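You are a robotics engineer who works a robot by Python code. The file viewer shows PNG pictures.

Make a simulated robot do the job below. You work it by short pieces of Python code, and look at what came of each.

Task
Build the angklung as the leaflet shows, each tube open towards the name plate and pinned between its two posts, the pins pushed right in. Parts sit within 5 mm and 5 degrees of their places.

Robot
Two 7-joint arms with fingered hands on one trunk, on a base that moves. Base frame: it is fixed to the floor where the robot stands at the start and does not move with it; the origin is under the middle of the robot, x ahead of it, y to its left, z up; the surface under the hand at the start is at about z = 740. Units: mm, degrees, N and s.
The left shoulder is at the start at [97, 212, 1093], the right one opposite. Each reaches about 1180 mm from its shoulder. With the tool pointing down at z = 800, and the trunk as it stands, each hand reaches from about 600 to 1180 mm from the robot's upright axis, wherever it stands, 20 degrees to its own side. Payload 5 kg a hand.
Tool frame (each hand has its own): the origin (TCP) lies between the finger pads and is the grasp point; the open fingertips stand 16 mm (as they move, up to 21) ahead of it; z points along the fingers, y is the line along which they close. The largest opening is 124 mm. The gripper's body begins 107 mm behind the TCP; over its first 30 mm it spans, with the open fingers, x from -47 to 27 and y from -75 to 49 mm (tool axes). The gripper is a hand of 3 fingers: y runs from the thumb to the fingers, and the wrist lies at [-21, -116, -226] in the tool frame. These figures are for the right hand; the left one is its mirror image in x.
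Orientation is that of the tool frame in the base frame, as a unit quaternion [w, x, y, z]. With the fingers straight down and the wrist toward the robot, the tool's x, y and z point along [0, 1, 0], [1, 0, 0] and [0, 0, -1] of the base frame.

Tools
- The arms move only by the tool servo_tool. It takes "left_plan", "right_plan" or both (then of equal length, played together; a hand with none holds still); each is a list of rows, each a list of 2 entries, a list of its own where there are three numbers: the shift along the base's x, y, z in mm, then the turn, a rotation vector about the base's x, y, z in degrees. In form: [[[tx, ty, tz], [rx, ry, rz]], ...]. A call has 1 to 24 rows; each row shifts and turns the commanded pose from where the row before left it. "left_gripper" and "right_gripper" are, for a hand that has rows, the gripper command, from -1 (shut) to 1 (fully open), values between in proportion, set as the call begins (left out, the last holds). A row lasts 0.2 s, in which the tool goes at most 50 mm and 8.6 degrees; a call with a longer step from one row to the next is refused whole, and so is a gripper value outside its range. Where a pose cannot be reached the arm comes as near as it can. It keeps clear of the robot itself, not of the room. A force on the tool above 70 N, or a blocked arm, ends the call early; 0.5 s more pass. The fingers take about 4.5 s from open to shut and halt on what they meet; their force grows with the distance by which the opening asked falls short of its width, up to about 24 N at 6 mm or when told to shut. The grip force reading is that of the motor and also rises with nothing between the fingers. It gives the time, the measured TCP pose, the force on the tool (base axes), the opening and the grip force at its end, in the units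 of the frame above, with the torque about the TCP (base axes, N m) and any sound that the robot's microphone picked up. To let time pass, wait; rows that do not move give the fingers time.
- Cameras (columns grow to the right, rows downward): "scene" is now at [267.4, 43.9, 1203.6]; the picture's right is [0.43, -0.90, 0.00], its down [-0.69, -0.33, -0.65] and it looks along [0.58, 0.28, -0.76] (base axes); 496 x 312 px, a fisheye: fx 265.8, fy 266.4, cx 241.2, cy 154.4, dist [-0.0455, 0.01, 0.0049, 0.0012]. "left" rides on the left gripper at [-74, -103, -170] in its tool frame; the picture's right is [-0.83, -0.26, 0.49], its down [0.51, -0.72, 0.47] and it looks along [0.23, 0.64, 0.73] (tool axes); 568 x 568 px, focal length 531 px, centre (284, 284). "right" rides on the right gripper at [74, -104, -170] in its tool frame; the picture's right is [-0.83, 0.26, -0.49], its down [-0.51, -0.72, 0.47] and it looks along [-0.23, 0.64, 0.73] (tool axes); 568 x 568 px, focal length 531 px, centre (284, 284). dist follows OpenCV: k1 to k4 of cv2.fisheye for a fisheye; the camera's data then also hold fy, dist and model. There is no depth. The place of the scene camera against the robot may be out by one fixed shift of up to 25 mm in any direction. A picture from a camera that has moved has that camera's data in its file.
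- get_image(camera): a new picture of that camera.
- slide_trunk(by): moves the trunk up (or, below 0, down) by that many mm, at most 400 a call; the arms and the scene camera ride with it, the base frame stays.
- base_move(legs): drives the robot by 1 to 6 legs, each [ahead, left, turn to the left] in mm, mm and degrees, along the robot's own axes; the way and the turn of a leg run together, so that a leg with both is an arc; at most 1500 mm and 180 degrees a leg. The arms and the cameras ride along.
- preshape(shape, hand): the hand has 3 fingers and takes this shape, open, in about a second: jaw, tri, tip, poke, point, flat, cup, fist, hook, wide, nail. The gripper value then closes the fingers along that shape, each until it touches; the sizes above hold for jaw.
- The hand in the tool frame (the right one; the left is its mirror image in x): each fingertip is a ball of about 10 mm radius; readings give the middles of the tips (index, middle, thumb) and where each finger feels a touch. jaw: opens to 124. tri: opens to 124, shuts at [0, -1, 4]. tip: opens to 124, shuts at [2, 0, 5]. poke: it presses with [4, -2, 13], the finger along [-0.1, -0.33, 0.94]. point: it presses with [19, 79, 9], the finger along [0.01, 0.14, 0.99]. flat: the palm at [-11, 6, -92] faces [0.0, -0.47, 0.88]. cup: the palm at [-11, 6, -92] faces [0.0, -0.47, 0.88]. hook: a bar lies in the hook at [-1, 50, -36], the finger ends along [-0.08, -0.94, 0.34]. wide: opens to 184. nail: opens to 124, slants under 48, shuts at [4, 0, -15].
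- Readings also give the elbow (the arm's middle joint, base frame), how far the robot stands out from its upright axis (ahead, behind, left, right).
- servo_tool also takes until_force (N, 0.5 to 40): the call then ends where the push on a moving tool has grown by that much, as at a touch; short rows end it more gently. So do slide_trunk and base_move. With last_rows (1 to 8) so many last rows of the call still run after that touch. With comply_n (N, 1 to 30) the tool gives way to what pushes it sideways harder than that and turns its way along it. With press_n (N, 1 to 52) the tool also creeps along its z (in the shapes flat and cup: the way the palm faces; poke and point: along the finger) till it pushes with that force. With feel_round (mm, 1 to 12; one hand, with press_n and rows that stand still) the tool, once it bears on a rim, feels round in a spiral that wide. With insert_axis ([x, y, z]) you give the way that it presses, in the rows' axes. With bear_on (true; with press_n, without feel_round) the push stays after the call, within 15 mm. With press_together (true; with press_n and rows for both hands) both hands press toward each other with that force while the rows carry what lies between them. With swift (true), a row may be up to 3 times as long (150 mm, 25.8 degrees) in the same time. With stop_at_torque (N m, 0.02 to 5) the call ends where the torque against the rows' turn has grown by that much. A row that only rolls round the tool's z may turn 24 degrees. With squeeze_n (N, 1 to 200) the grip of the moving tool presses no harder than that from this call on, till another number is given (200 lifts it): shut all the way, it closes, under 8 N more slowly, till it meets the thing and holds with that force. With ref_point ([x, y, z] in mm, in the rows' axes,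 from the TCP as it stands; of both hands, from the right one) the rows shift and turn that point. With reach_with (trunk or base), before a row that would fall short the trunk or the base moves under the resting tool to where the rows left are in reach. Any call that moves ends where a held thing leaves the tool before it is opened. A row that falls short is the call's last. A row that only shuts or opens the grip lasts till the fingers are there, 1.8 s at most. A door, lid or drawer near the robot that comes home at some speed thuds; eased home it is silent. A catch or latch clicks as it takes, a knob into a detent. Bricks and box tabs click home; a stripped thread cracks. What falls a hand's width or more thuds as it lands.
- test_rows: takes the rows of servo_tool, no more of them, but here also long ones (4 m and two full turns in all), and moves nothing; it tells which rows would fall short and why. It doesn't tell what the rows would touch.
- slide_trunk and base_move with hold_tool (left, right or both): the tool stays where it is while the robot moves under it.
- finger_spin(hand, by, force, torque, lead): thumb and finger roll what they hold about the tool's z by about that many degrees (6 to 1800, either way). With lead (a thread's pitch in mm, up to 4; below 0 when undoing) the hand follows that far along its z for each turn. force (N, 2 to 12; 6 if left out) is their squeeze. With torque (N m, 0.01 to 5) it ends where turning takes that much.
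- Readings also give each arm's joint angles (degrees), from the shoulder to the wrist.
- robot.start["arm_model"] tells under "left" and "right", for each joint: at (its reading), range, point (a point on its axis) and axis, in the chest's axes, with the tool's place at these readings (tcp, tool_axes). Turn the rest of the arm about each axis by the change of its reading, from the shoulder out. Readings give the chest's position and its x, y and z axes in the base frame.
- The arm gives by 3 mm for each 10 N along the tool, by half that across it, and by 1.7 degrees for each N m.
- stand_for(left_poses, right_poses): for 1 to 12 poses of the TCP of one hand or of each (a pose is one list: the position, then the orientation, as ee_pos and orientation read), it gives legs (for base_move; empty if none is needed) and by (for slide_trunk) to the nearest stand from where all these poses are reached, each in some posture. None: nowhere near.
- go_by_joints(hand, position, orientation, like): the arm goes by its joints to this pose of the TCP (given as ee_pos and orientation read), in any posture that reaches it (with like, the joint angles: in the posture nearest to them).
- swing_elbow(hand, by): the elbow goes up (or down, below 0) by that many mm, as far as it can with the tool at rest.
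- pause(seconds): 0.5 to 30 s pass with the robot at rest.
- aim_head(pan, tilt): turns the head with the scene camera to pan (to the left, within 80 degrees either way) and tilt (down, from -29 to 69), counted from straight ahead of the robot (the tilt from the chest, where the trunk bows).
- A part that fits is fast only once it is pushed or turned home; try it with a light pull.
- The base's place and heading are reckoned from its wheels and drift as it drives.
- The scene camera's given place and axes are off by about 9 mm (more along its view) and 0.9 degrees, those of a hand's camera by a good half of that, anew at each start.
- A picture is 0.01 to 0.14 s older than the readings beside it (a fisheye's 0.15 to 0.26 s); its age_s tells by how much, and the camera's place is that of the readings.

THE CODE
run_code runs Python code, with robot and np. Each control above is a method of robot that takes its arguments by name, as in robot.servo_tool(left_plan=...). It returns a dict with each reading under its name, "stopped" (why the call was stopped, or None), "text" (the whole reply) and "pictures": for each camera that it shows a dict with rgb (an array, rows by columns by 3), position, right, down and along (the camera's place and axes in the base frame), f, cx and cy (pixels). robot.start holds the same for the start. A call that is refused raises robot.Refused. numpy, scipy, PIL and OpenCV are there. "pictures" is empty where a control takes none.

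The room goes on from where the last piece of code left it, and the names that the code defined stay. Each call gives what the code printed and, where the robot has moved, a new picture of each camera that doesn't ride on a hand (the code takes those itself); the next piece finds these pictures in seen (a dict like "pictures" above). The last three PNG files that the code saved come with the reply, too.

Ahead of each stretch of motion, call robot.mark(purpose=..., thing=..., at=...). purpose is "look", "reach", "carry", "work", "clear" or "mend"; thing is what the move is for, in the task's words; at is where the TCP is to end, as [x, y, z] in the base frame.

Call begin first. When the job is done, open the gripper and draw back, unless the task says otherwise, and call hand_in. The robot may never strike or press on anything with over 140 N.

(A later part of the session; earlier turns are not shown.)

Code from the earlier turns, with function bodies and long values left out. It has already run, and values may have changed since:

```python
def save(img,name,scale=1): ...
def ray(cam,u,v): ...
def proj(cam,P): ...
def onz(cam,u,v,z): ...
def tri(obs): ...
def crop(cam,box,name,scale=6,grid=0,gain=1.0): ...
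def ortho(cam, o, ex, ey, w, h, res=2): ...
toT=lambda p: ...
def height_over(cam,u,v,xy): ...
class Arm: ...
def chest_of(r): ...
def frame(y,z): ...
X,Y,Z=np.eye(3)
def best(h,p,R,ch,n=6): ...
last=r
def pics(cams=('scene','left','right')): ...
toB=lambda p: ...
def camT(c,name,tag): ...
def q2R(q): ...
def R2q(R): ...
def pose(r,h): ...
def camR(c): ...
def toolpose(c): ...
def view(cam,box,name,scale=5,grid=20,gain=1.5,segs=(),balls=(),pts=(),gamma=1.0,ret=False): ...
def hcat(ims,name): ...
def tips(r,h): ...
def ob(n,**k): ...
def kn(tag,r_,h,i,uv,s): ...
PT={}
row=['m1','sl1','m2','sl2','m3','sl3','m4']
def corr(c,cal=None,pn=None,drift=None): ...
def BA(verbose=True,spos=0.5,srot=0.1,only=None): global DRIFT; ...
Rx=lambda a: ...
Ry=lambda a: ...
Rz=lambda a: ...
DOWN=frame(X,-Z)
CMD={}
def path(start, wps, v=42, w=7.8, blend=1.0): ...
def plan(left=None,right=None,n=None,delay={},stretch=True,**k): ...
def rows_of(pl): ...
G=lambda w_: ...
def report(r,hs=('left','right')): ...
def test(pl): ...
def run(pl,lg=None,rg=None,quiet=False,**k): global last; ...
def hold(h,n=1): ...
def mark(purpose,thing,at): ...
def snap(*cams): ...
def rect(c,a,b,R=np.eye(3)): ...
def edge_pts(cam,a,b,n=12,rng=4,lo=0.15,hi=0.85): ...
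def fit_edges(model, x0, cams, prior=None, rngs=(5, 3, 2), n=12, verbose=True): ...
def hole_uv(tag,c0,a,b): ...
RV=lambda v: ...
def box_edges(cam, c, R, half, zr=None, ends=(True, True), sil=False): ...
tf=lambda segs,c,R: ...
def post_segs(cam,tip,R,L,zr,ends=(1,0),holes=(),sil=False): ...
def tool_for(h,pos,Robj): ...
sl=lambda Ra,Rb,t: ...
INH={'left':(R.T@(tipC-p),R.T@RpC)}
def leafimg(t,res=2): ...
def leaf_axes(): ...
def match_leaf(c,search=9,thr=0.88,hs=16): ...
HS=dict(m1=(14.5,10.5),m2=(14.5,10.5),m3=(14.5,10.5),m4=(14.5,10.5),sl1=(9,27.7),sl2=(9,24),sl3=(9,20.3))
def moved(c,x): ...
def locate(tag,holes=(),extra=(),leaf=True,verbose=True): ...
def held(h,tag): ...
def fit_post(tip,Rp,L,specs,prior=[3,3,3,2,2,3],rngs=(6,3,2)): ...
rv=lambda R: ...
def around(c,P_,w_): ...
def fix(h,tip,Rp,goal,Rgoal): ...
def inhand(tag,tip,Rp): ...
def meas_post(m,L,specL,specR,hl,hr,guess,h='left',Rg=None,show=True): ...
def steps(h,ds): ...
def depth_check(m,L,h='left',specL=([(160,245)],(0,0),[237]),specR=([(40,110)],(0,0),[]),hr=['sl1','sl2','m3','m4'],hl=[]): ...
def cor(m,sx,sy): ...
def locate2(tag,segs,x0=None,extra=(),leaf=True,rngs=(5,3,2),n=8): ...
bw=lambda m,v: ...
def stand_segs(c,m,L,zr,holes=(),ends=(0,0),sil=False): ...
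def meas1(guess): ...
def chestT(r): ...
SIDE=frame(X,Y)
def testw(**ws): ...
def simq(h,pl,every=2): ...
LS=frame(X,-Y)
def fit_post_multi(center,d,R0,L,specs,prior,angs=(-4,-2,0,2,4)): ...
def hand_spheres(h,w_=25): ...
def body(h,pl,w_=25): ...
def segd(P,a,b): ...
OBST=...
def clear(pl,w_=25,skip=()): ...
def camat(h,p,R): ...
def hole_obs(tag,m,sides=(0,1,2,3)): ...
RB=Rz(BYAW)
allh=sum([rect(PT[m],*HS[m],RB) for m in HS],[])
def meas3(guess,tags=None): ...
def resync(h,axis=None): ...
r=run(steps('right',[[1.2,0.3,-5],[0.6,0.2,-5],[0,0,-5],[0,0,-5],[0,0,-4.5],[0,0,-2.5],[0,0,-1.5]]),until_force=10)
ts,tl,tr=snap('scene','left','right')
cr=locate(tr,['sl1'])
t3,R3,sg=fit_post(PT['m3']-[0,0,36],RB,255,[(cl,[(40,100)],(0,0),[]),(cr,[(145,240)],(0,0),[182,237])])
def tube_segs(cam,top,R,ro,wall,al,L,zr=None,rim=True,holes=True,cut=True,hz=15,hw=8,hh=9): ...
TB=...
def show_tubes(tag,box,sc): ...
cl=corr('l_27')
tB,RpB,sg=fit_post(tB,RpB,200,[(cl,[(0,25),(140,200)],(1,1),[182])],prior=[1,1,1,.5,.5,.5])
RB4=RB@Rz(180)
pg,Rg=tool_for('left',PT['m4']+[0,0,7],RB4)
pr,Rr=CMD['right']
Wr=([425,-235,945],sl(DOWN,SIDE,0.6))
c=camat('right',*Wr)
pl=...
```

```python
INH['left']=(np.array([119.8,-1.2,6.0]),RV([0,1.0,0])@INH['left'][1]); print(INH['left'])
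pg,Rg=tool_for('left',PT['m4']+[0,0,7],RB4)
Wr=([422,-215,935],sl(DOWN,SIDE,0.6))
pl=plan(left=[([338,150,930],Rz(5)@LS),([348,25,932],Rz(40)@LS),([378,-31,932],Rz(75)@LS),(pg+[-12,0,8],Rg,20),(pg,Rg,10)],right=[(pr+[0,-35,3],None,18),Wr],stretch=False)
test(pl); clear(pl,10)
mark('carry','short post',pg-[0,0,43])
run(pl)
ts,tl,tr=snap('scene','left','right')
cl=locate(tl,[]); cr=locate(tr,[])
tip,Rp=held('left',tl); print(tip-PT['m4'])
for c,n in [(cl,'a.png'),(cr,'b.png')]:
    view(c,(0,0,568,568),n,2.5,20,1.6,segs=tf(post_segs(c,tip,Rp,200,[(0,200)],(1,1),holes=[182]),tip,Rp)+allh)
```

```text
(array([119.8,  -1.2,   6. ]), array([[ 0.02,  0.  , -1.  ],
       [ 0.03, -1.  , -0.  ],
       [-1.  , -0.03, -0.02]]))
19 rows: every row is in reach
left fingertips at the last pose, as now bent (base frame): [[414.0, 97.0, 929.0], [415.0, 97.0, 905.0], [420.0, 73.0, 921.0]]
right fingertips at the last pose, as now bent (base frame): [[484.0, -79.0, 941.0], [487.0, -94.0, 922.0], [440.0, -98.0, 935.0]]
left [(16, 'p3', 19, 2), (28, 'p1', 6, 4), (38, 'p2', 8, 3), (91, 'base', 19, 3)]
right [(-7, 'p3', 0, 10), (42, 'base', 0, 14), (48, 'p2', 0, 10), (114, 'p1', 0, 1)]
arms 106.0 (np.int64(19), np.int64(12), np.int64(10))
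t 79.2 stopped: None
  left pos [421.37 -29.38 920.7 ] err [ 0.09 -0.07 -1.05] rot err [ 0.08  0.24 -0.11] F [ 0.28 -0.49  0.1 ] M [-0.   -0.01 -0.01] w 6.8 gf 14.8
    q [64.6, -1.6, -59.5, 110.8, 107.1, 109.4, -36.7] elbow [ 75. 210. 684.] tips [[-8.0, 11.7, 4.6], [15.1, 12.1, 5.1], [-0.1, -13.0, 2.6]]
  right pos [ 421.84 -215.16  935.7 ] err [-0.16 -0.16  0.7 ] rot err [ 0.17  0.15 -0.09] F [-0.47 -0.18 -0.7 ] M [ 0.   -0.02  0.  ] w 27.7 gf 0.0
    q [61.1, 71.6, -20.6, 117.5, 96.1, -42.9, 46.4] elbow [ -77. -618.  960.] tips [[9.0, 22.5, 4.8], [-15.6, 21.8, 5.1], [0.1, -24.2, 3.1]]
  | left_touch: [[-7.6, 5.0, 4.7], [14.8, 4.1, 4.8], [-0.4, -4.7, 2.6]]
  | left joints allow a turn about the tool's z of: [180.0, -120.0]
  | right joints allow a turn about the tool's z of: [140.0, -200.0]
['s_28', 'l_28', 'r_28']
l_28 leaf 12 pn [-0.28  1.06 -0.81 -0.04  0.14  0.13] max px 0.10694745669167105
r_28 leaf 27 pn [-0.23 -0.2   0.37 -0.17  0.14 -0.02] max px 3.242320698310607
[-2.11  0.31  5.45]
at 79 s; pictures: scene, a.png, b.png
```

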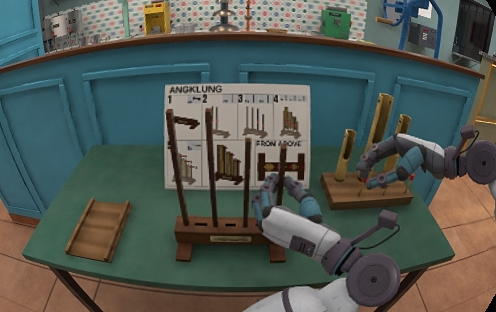

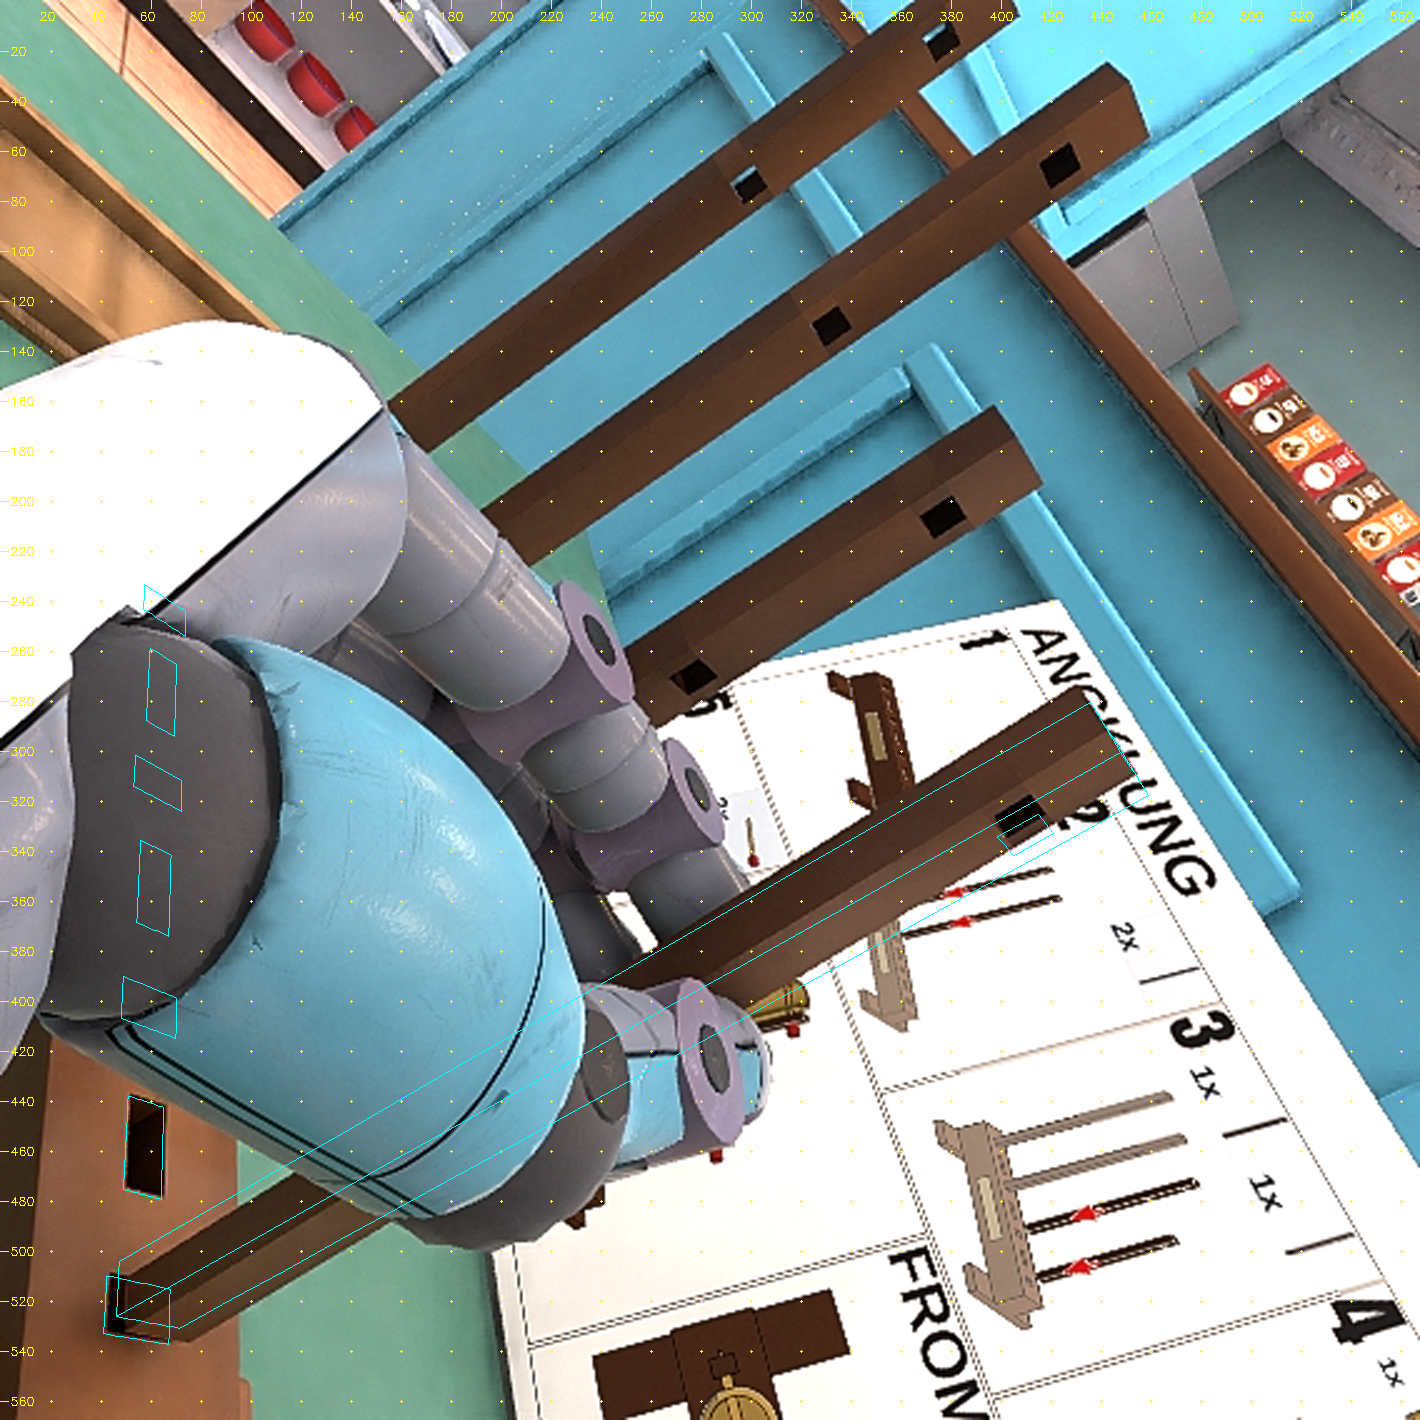

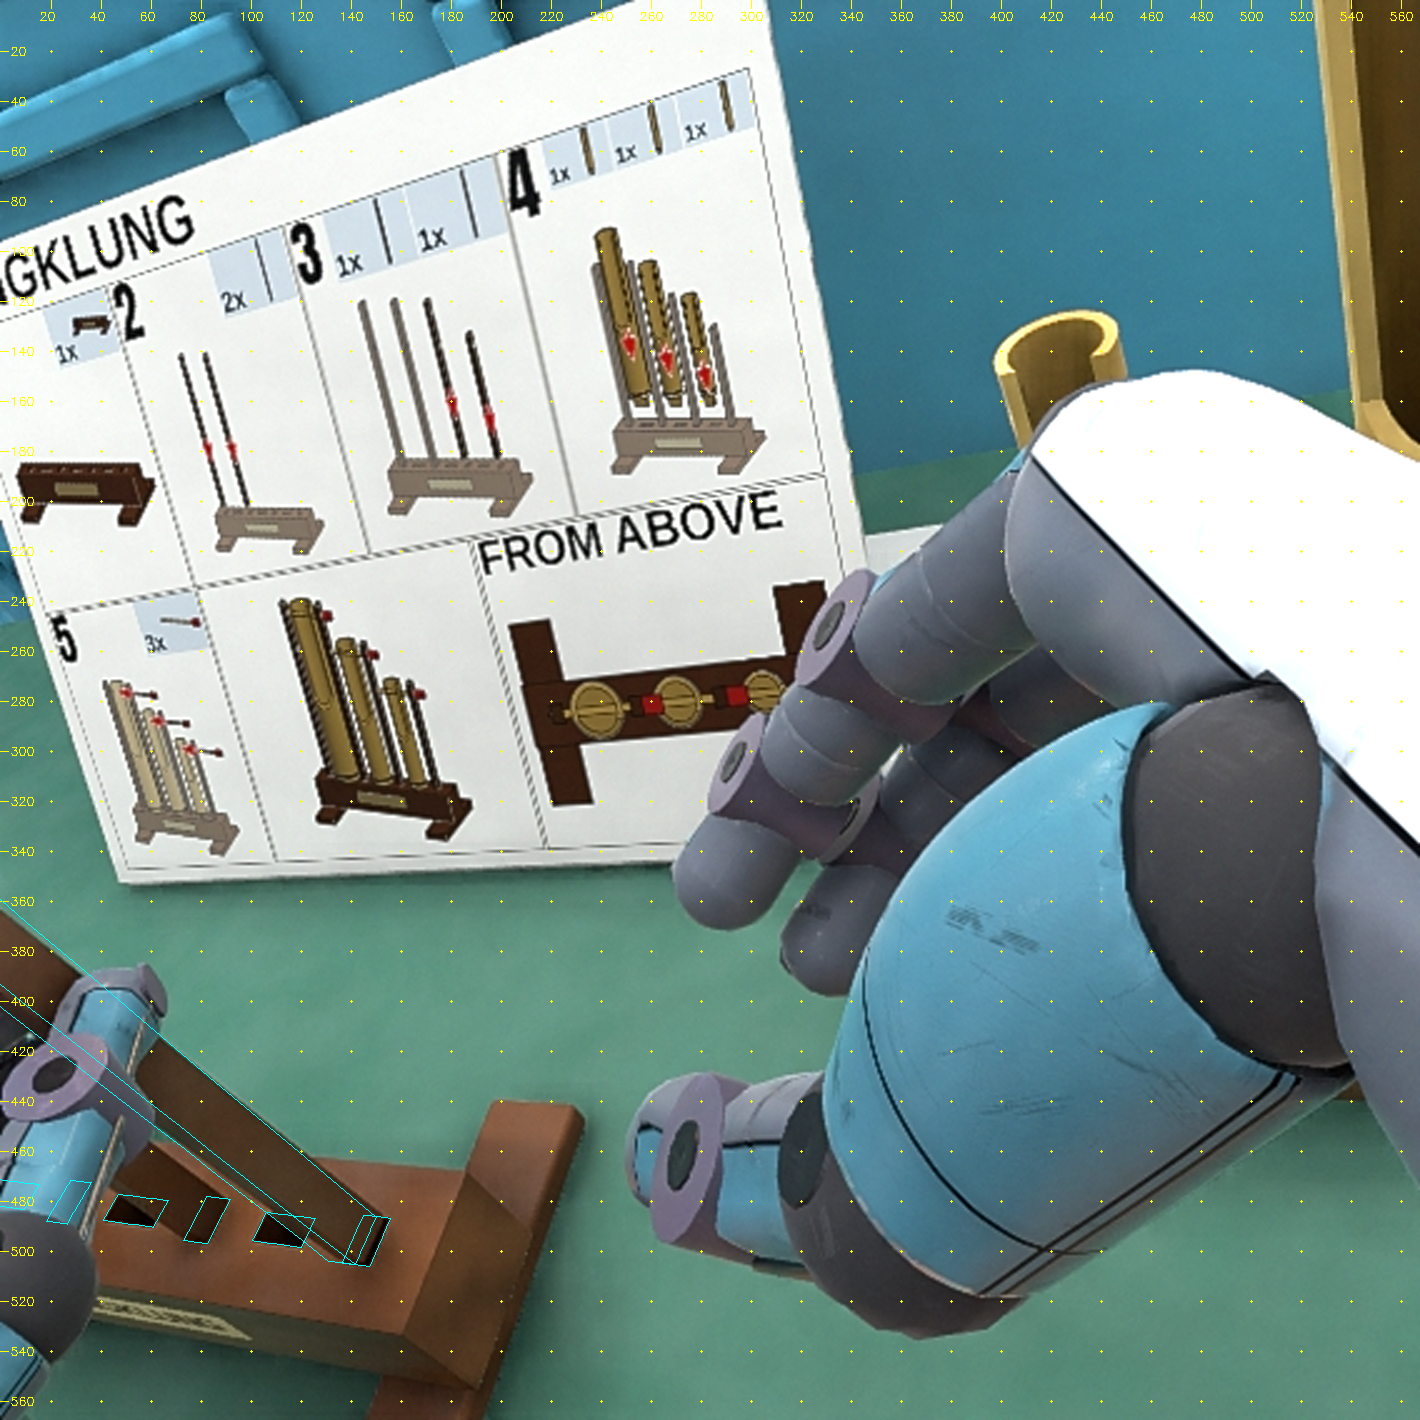

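```python
def base_top_edges():
    a=PT['m1']+RB@[0,26,0]; b=PT['m4']+RB@[0,-26,0]; w_=RB@[23.5,0,0]; return a,b,w_
def meas4(guess,Rg=None,tags=None):
    tl,tr=tags or snap('left','right')
    cl=locate(tl,['sl3'])
    s3=rect(PT['sl3'],*HS['sl3'],RB); s4=rect(PT['m4'],*HS['m4'],RB); s2=rect(PT['sl2'],*HS['sl2'],RB)
    cr=locate2(tr,[s3[2],s3[3],s2[2],s2[3],s4[1]],rngs=(2,1.5))
    tip,Rp,sg=fit_post(PT['m4']+guess,RB4 if Rg is None else Rg,200,[(cl,[(0,30),(140,200)],(0,1),[182]),(cr,[(0,45),(45,90),(140,165)],(0,0),[])],rngs=(5,3,2))
    INH['left']=inhand(tl,tip,Rp)
    print('tip-m',tip-PT['m4'],'tilt',rv(Rp@RB4.T),INH['left'][0])
    hcat([view(c,around(c,PT['m4']+[0,0,5],w_),'',400//w_,0,2.2,segs=tf(post_segs(c,tip,Rp,200,[(0,40)]),tip,Rp)+allh,ret=True) for c,s,w_ in zip([cl,cr],sg,[40,33])],'a.png')
    return tip,Rp
tip,Rp=meas4([-1,-2,6],RV([-2,0,0])@RB4,('l_28','r_28'))
```

```text
l_28 leaf 12 pn [-0.76  0.86 -1.86 -0.04  0.    0.13] max px 0.23036580049154054
r_28 pts 27 pn [ 0.06 -0.3   0.26 -0.16  0.15  0.01] med 0.09
fit [-0.45 -1.2  -0.86 -0.08  0.01 -1.04] median px 0.07453690264370631
tip-m [-1.45 -3.2   5.14] tilt [-2.08  0.03 -1.04] [119.47  -4.56   6.56]
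at 79 s; pictures: a.png
```

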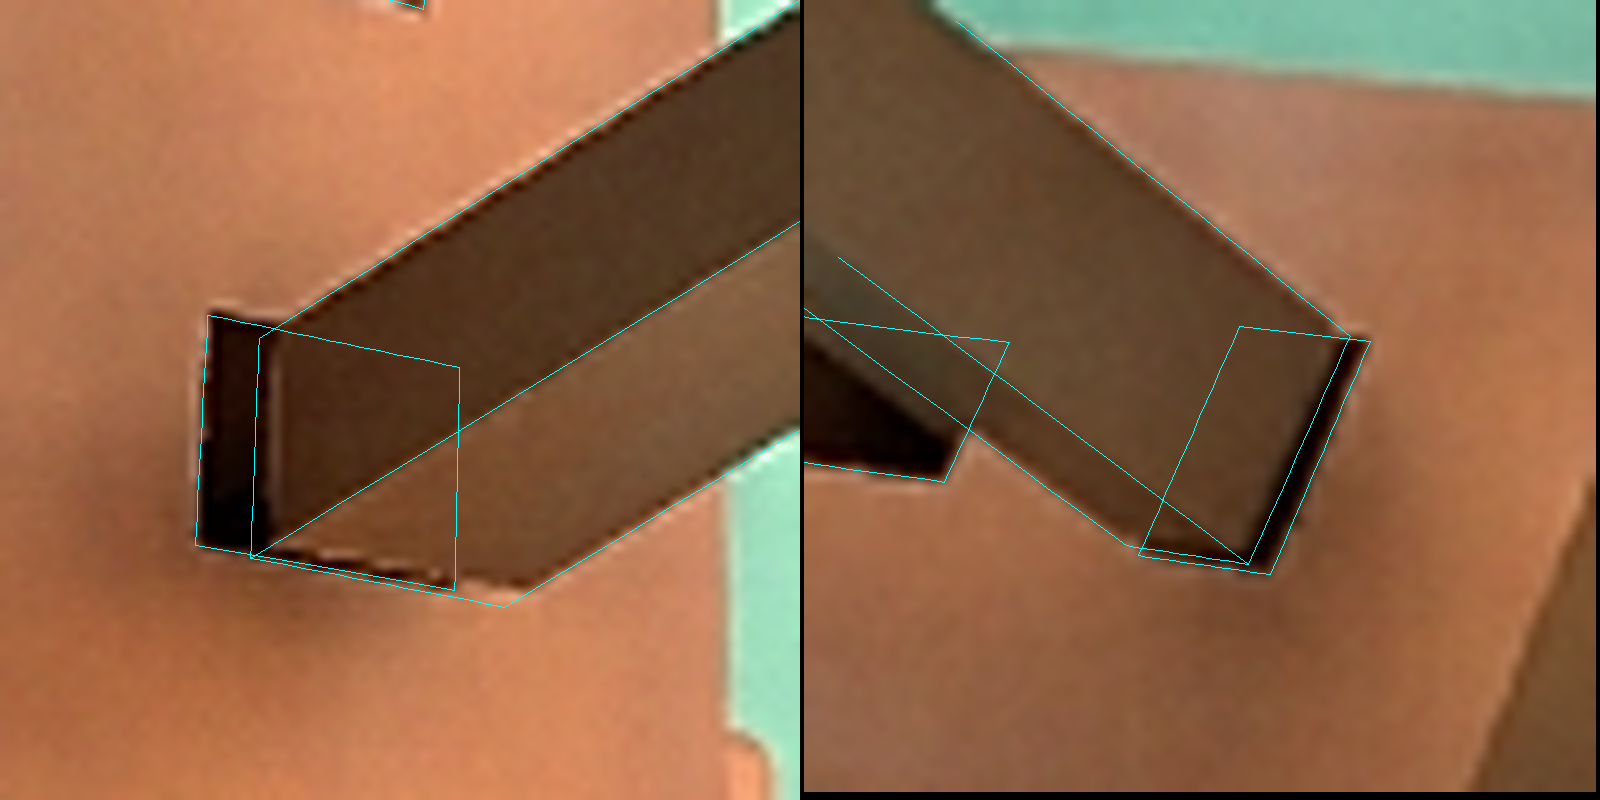

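```python
run(plan(left=[fix('left',tip,Rp,PT['m4']+[0,0,1.2],RB4)],v=4))
tip,Rp=meas4([0,0,1.2])
```

```text
t 80.2 stopped: None
  left pos [422.16 -31.77 914.2 ] err [-0.47 -1.22 -3.71] rot err [ 0.04  0.19 -0.11] F [-0.26 -0.55 -0.1 ] M [-0.04  0.01  0.03] w 6.8 gf 15.3
    q [64.8, -1.6, -60.0, 109.3, 105.7, 109.7, -37.2] elbow [ 76. 208. 685.] tips [[-8.0, 11.7, 4.6], [15.1, 12.1, 5.1], [-0.1, -13.0, 2.6]]
  | left_touch: [[-7.4, 4.7, 4.2], [15.8, 3.9, 3.8], [0.3, -5.0, 2.5]]
  | left joints allow a turn about the tool's z of: [180.0, -120.0]
['l_29', 'r_29']
l_29 leaf 12 pn [-1.07  1.21  0.2  -0.08 -0.15 -0.02] max px 0.2391111982676648
r_29 pts 27 pn [ 0.21 -0.2   0.33 -0.16  0.18  0.01] med 0.17
fit [ 0.45  0.36 -0.82 -0.17 -0.07  0.23] median px 0.16684474243834388
tip-m [0.45 0.36 0.38] tilt [-0.17 -0.07  0.23] [119.38  -4.71   6.35]
at 80 s; pictures: scene, a.png
```

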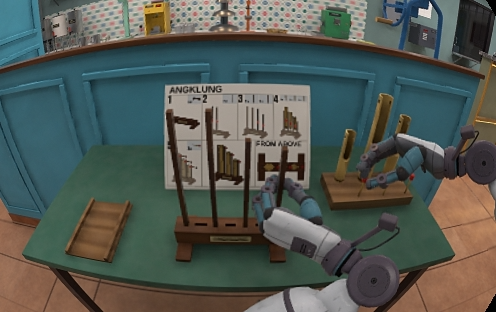

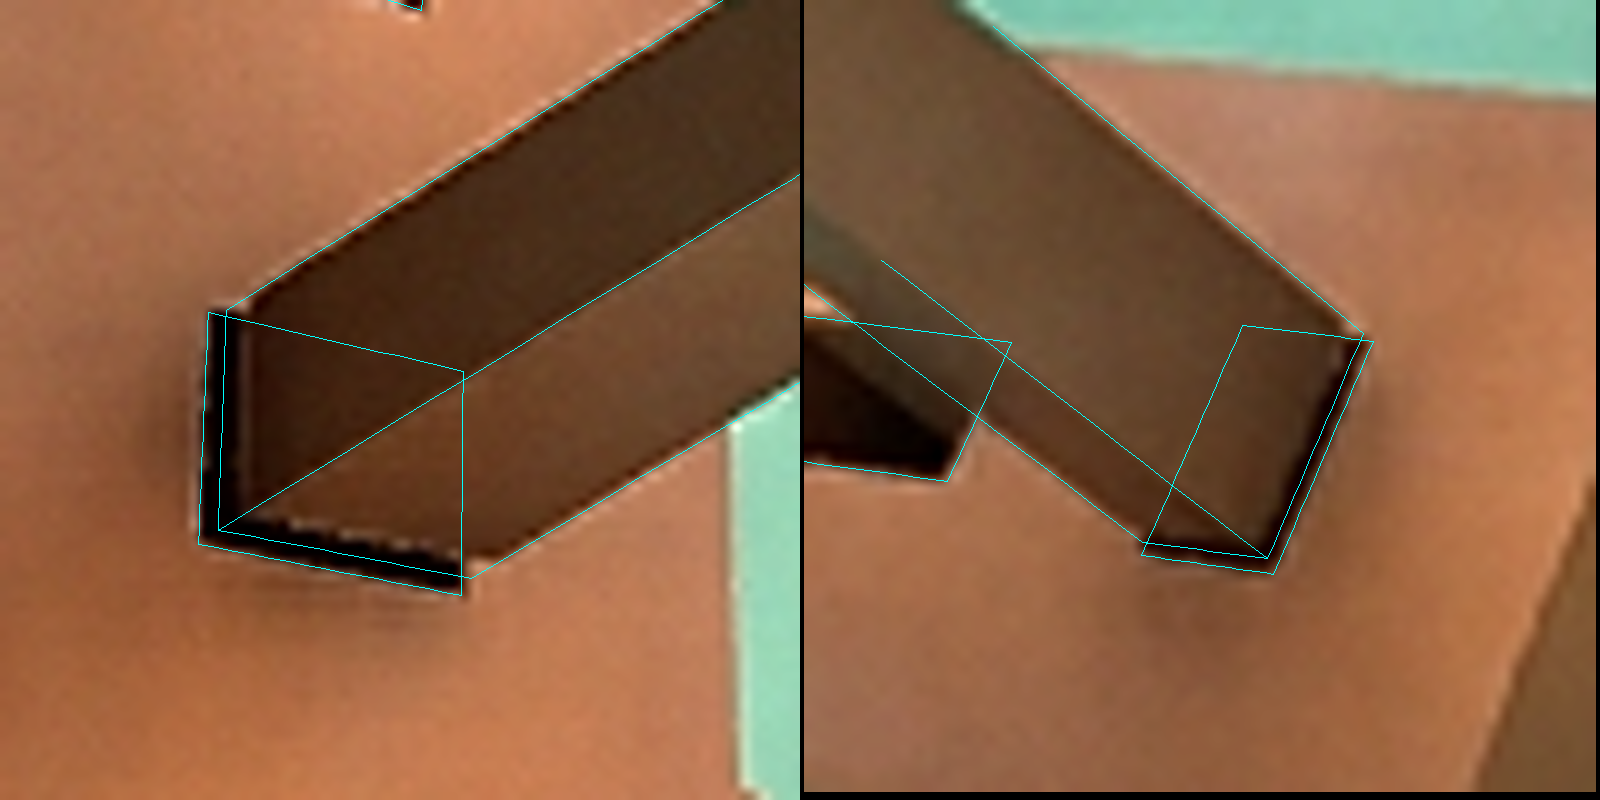

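```python
mark('work','short post',CMD['left'][0]-[0,0,38])
r=run(steps('left',[[-0.4,-0.35,-0.7],[0,0,-1.5],[0,0,-1.5],[0,0,-2.5],[0,0,-4]]+[[0,0,-5]]*5+[[0,0,-3],[0,0,-2],[0,0,-2]]),until_force=5)
if r['stopped']: resync('left',Z)
tl,tr=snap('left','right'); cl=locate(tl,[]); cr=locate(tr,[])
print(held('left',tl)[0]-PT['m4'])
hcat([view(c,around(c,PT['m4']+[0,0,5],w_),'',400//w_,0,2.2,segs=allh,ret=True) for c,w_ in zip([cl,cr],[80,80])],'a.png')
```

```text
t 83.6 stopped: stopped in row 13 (left hand): the force on the tool changed by as much as was asked; the commanded pose now lies on the row's line, as far along as the tool got
  left pos [421.06 -31.26 877.8 ] err [-1.17 -0.35  2.09] rot err [ 0.12  0.11 -0.18] F [0.52 0.37 0.7 ] M [ 0.   -0.03 -0.01] w 6.8 gf 14.7
    q [60.0, -2.0, -58.5, 107.1, 103.2, 105.8, -33.6] elbow [ 44. 209. 667.] tips [[-8.0, 11.7, 4.6], [15.1, 12.1, 5.1], [-1.2, -12.8, 2.8]]
  | left_touch: [[-8.8, 4.7, 4.0], [15.2, 3.5, 3.9], [-0.3, -4.8, 2.7]]
  | left joints allow a turn about the tool's z of: [190.0, -120.0]
  | stopped in row 13 (left hand): the force on the tool changed by as much as was asked; the commanded pose now lies on the row's line, as far along as the tool got
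['l_30', 'r_30']
l_30 leaf 15 pn [-3.04  0.86 -0.42 -0.07 -0.03  0.05] max px 8.080552311961469
r_30 leaf 27 pn [-0.13 -0.12  0.26 -0.17  0.15 -0.01] max px 3.2226411069168535
[  0.     0.26 -37.3 ]
at 84 s; pictures: scene, a.png
```

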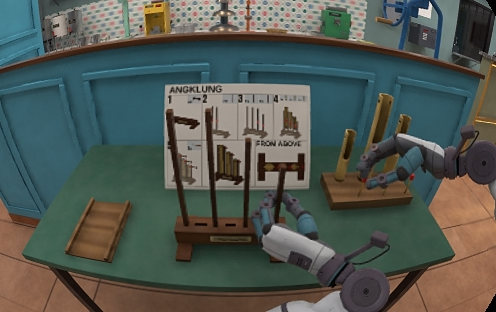

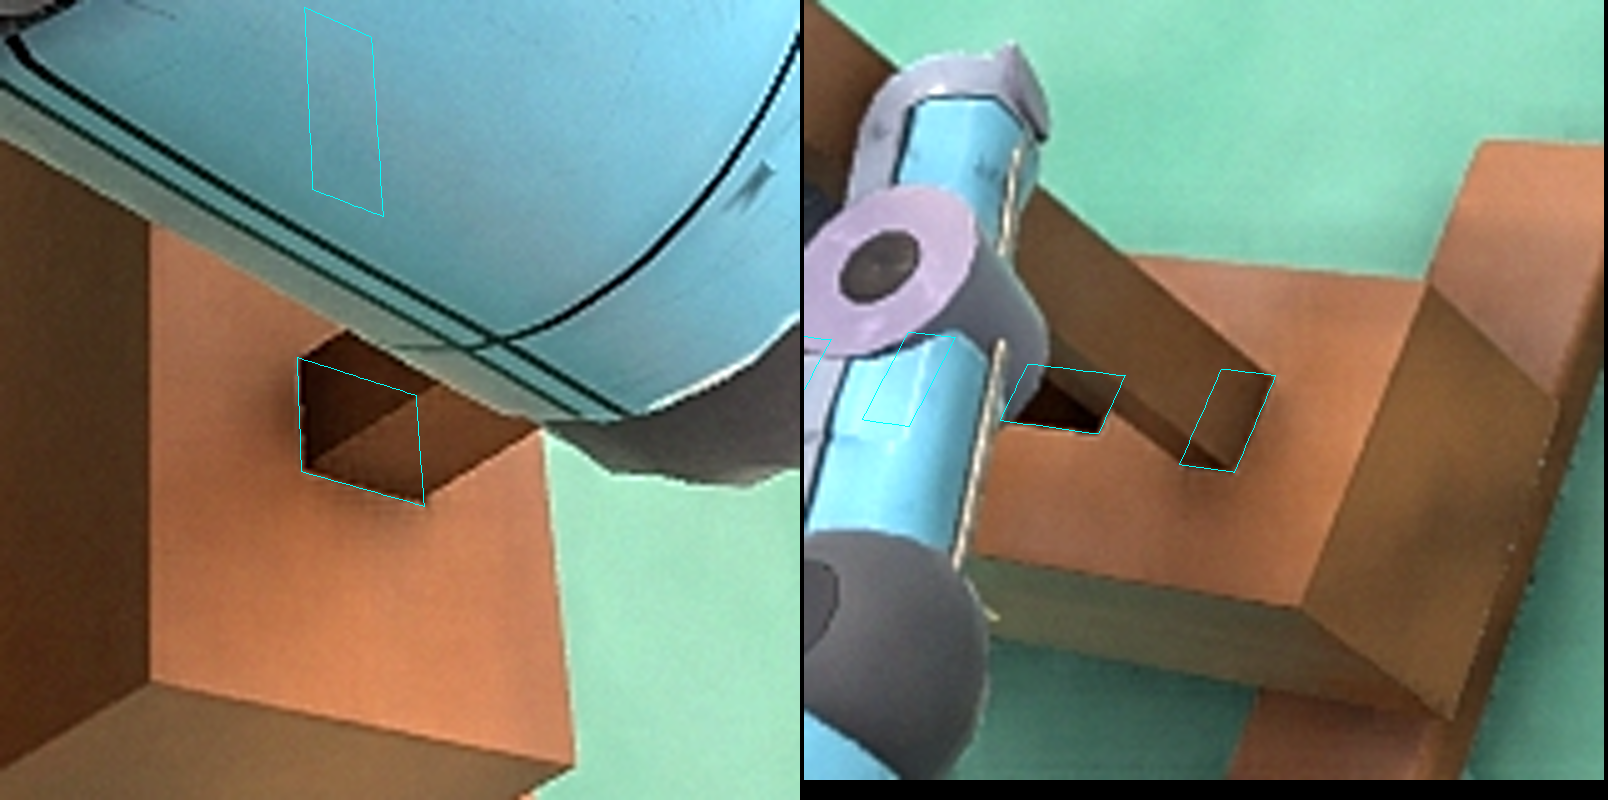

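```python
mark('clear','short post',CMD['left'][0]+[-45,0,5])
run(hold('left',1),lg=G(20),quiet=True); print(last['left_grip_width'])
OBST['p4']=(PT['m4'],PT['m4']+[0,0,158],8)
p0,R0_=CMD['left']; pr,Rr=CMD['right']
WL=([372,255,915],sl(DOWN,LS,0.6)); c=camat('left',*WL); print([proj(c,PT[m]).round(0) for m in row],proj(c,PT['sl1']+[0,0,150]))
mark('reach','large tube',[630,-329,1034])
last=robot.preshape(shape='tip',hand='right'); report(last,['right'])
pl=plan(left=[(p0+[-40,0,6],None,18),([348,20,915],Rz(40)@LS),([338,150,920],Rz(5)@sl(DOWN,LS,0.85)),WL],right=[([480,-290,1090],sl(DOWN,SIDE,0.15)),([560,-329,1100],DOWN),([629,-329,1085],DOWN,25)])
test(pl); clear(pl,40)
```

```text
20.2
[array([299., 426.]), array([339., 424.]), array([377., 422.]), array([411., 420.]), array([443., 419.]), array([472., 417.]), array([500., 416.])] [465.66 277.76]
t 85.7 stopped: None
  right pos [ 421.84 -215.16  935.6 ] err [-0.16 -0.16  0.6 ] rot err [ 0.19  0.29 -0.02] F [-0.1   0.03  0.2 ] M [-0.01  0.02  0.02] w 110.4 gf 0.1
    q [61.1, 71.6, -20.6, 117.6, 96.1, -42.9, 46.4] elbow [ -77. -618.  960.] tips [[1.7, 68.7, 3.4], [-13.0, -3.9, -54.0], [0.1, -70.4, 2.9]]
19 rows: left hand would fall short: row 17, 18, 19 (row 17: joint 3, 5 at its end (1 is at the shoulder); short by 20.0 mm and 4.0 degrees; another posture of the arm reaches the last pose; with reach_with the robot looks for a place from which the rows are in reach)
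left fingertips at the last pose, as now bent (base frame): [[311.0, 342.0, 919.0], [307.0, 356.0, 898.0], [271.0, 338.0, 913.0]]
right fingertips at the last pose, as now bent (base frame): [[761.0, -129.0, 1082.0], [694.0, -162.0, 1140.0], [626.0, -167.0, 1082.0]]
left [(4, 'p3', 0, 3), (11, 'p4', 1, 10), (18, 'p1', 14, 4), (24, 'p2', 12, 2)]
right [(17, 'tB', 19, 10), (99, 'tM', 16, 1), (106, 'tS', 2, 5), (160, 'p4', 0, 0)]
arms 103.0 (np.int64(0), np.int64(12), np.int64(10))
at 86 s; pictures: scene
```

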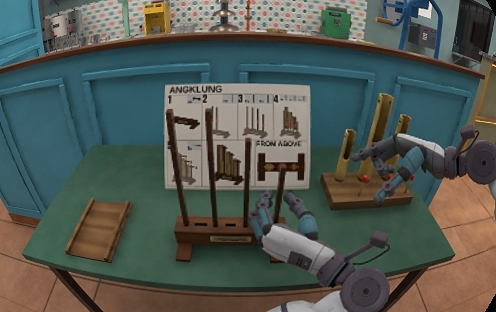

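```python
for name,w_ in dict(
 rev=[(p0+[-40,0,8],None,18),([365,-25,920],Rz(75)@LS),([340,25,932],Rz(40)@LS),([330,150,930],Rz(5)@LS),([372,270,915],sl(DOWN,LS,0.65))],
 ls=[(p0+[-40,0,8],None,18),([340,25,920],Rz(40)@LS),([330,150,930],Rz(5)@LS),([372,270,915],sl(DOWN,LS,0.8))],
 hi=[(p0+[-40,0,8],None,18),([340,20,930],Rz(40)@LS),([330,150,960],Rz(5)@sl(DOWN,LS,0.85)),([372,260,960],sl(DOWN,LS,0.6))],
 up=[(p0+[-40,0,8],None,18),([345,0,930],Rz(50)@Rx(-15)@LS),([330,120,940],Rz(5)@Rx(-10)@LS),([372,260,915],sl(DOWN,LS,0.6))],
 ).items():
    print(name); pl=plan(left=w_); test(pl); clear(pl,20)
```

```text
rev
20 rows: left hand would fall short: row 12, 19, 20 (row 12: joint 4 at its end (1 is at the shoulder); short by 29.0 mm and 8.0 degrees; another posture of the arm reaches the last pose; with reach_with the robot looks for a place from which the rows are in reach)
left fingertips at the last pose, as now bent (base frame): [[307.0, 356.0, 920.0], [304.0, 369.0, 898.0], [267.0, 352.0, 913.0]]
left [(1, 'p4', 0, 10), (13, 'p3', 0, 3), (33, 'p1', 14, 4), (41, 'p2', 12, 2)]
arms 109.0 (np.int64(0), np.int64(12), np.int64(10))
ls
19 rows: every row is in reach
left fingertips at the last pose, as now bent (base frame): [[307.0, 358.0, 921.0], [305.0, 365.0, 898.0], [267.0, 352.0, 913.0]]
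left [(1, 'p4', 0, 10), (13, 'p3', 0, 3), (33, 'p1', 14, 4), (41, 'p2', 12, 2)]
arms 109.0 (np.int64(0), np.int64(12), np.int64(10))
hi
19 rows: left hand would fall short: row 11, 12, 13, 14, 15, 16 (row 11: joint 4 at its end (1 is at the shoulder); short by 12.0 mm and 4.0 degrees; another posture of the arm reaches the last pose; with reach_with the robot looks for a place from which the rows are in reach)
left fingertips at the last pose, as now bent (base frame): [[310.0, 346.0, 964.0], [306.0, 361.0, 944.0], [269.0, 342.0, 958.0]]
left [(1, 'p4', 0, 10), (13, 'p3', 0, 3), (31, 'p1', 15, 4), (41, 'p2', 12, 2)]
arms 109.0 (np.int64(0), np.int64(12), np.int64(10))
up
22 rows: every row is in reach
left fingertips at the last pose, as now bent (base frame): [[310.0, 346.0, 919.0], [306.0, 360.0, 899.0], [269.0, 342.0, 913.0]]
left [(1, 'p4', 0, 10), (13, 'p3', 0, 3), (24, 'p1', 16, 5), (38, 'p2', 13, 3)]
arms 109.0 (np.int64(0), np.int64(12), np.int64(10))
at 88 s; pictures: scene
```

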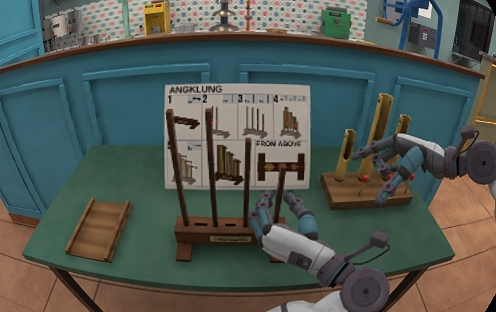

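```python
pl=plan(left=[(p0+[-40,0,6],None,18),([343,0,905],Rz(50)@Rx(-15)@LS),([326,120,910],Rz(5)@Rx(-10)@LS),([370,265,915],sl(DOWN,LS,0.62))],right=[([470,-290,1090],sl(DOWN,SIDE,0.15)),([560,-329,1100],DOWN),([629,-330,1080],DOWN,25)])
test(pl); clear(pl,20)
```

```text
22 rows: every row is in reach
left fingertips at the last pose, as now bent (base frame): [[306.0, 351.0, 919.0], [303.0, 364.0, 899.0], [266.0, 347.0, 913.0]]
right fingertips at the last pose, as now bent (base frame): [[762.0, -130.0, 1077.0], [694.0, -163.0, 1137.0], [624.0, -169.0, 1079.0]]
left [(1, 'p4', 0, 10), (13, 'p3', 0, 3), (28, 'p1', 16, 5), (42, 'p2', 13, 5)]
right [(11, 'tB', 22, 10), (94, 'tM', 20, 1), (114, 'tS', 2, 5), (158, 'p4', 0, 0)]
arms 109.0 (np.int64(0), np.int64(12), np.int64(10))
at 90 s; pictures: scene
```

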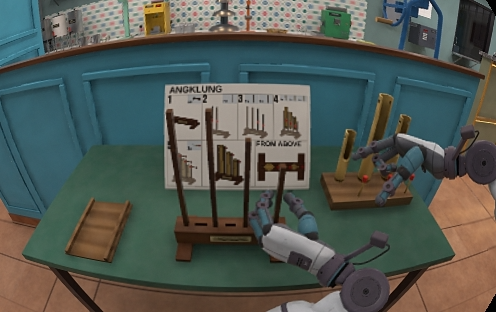

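```python
run(pl,rg=G(15))
ts,tl,tr=snap('scene','left','right')
cl=locate(tl,['sl1','sl2','sl3']); cr=locate(tr,[])
for k in TB: TB[k]['al']=60
TB['M']['ro']=18; TB['S']['ro']=15
view(cr,(0,0,568,568),'b.png',2.5,20,1.4,segs=sum([tube_segs(cr,t['top'],np.eye(3),t['ro'],3,60,t['L'],hz=16,hw=7,hh=7) for t in TB.values()],[]),balls=tips(last,'right'))
view(cl,(0,0,568,568),'a.png',2,0,1.4,segs=allh+sum([stand_segs(cl,m,L,[(36,L)],ends=(0,1)) for m,L in [('m1',310),('m2',310),('m3',255),('m4',200)]],[]))
```

```text
t 97.0 stopped: None
  left pos [369.57 264.66 914.8 ] err [-0.43 -0.34 -0.2 ] rot err [ 0.03 -0.33  0.03] F [ 0.29 -0.08  0.3 ] M [-0.03 -0.02  0.  ] w 20.9 gf 0.1
    q [75.8, 83.9, -47.3, 127.0, 94.7, -24.3, 53.3] elbow [-101.  730. 1048.] tips [[-9.0, 19.2, 4.4], [16.2, 18.5, 5.1], [0.1, -21.2, 3.1]]
  right pos [ 628.45 -329.32 1080.3 ] err [-0.55  0.68  0.3 ] rot err [ 0.39 -0.13 -0.06] F [0.85 0.08 0.8 ] M [ 0.01 -0.04  0.  ] w 15.3 gf 0.0
    q [115.7, 45.9, -45.2, 82.1, 59.0, -91.8, 23.0] elbow [ 176. -490. 1056.] tips [[2.7, 17.1, 4.5], [-13.5, -4.0, -56.9], [-0.3, -18.9, 3.7]]
  | left joints allow a turn about the tool's z of: [0.0, -130.0]
  | right joints allow a turn about the tool's z of: [130.0, -100.0]
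['s_31', 'l_31', 'r_31']
l_31 leaf 24 pn [-1.4  -0.61  1.2   0.1  -0.05  0.13] max px 3.32404595223079
at 97 s; pictures: scene, b.png, a.png
```

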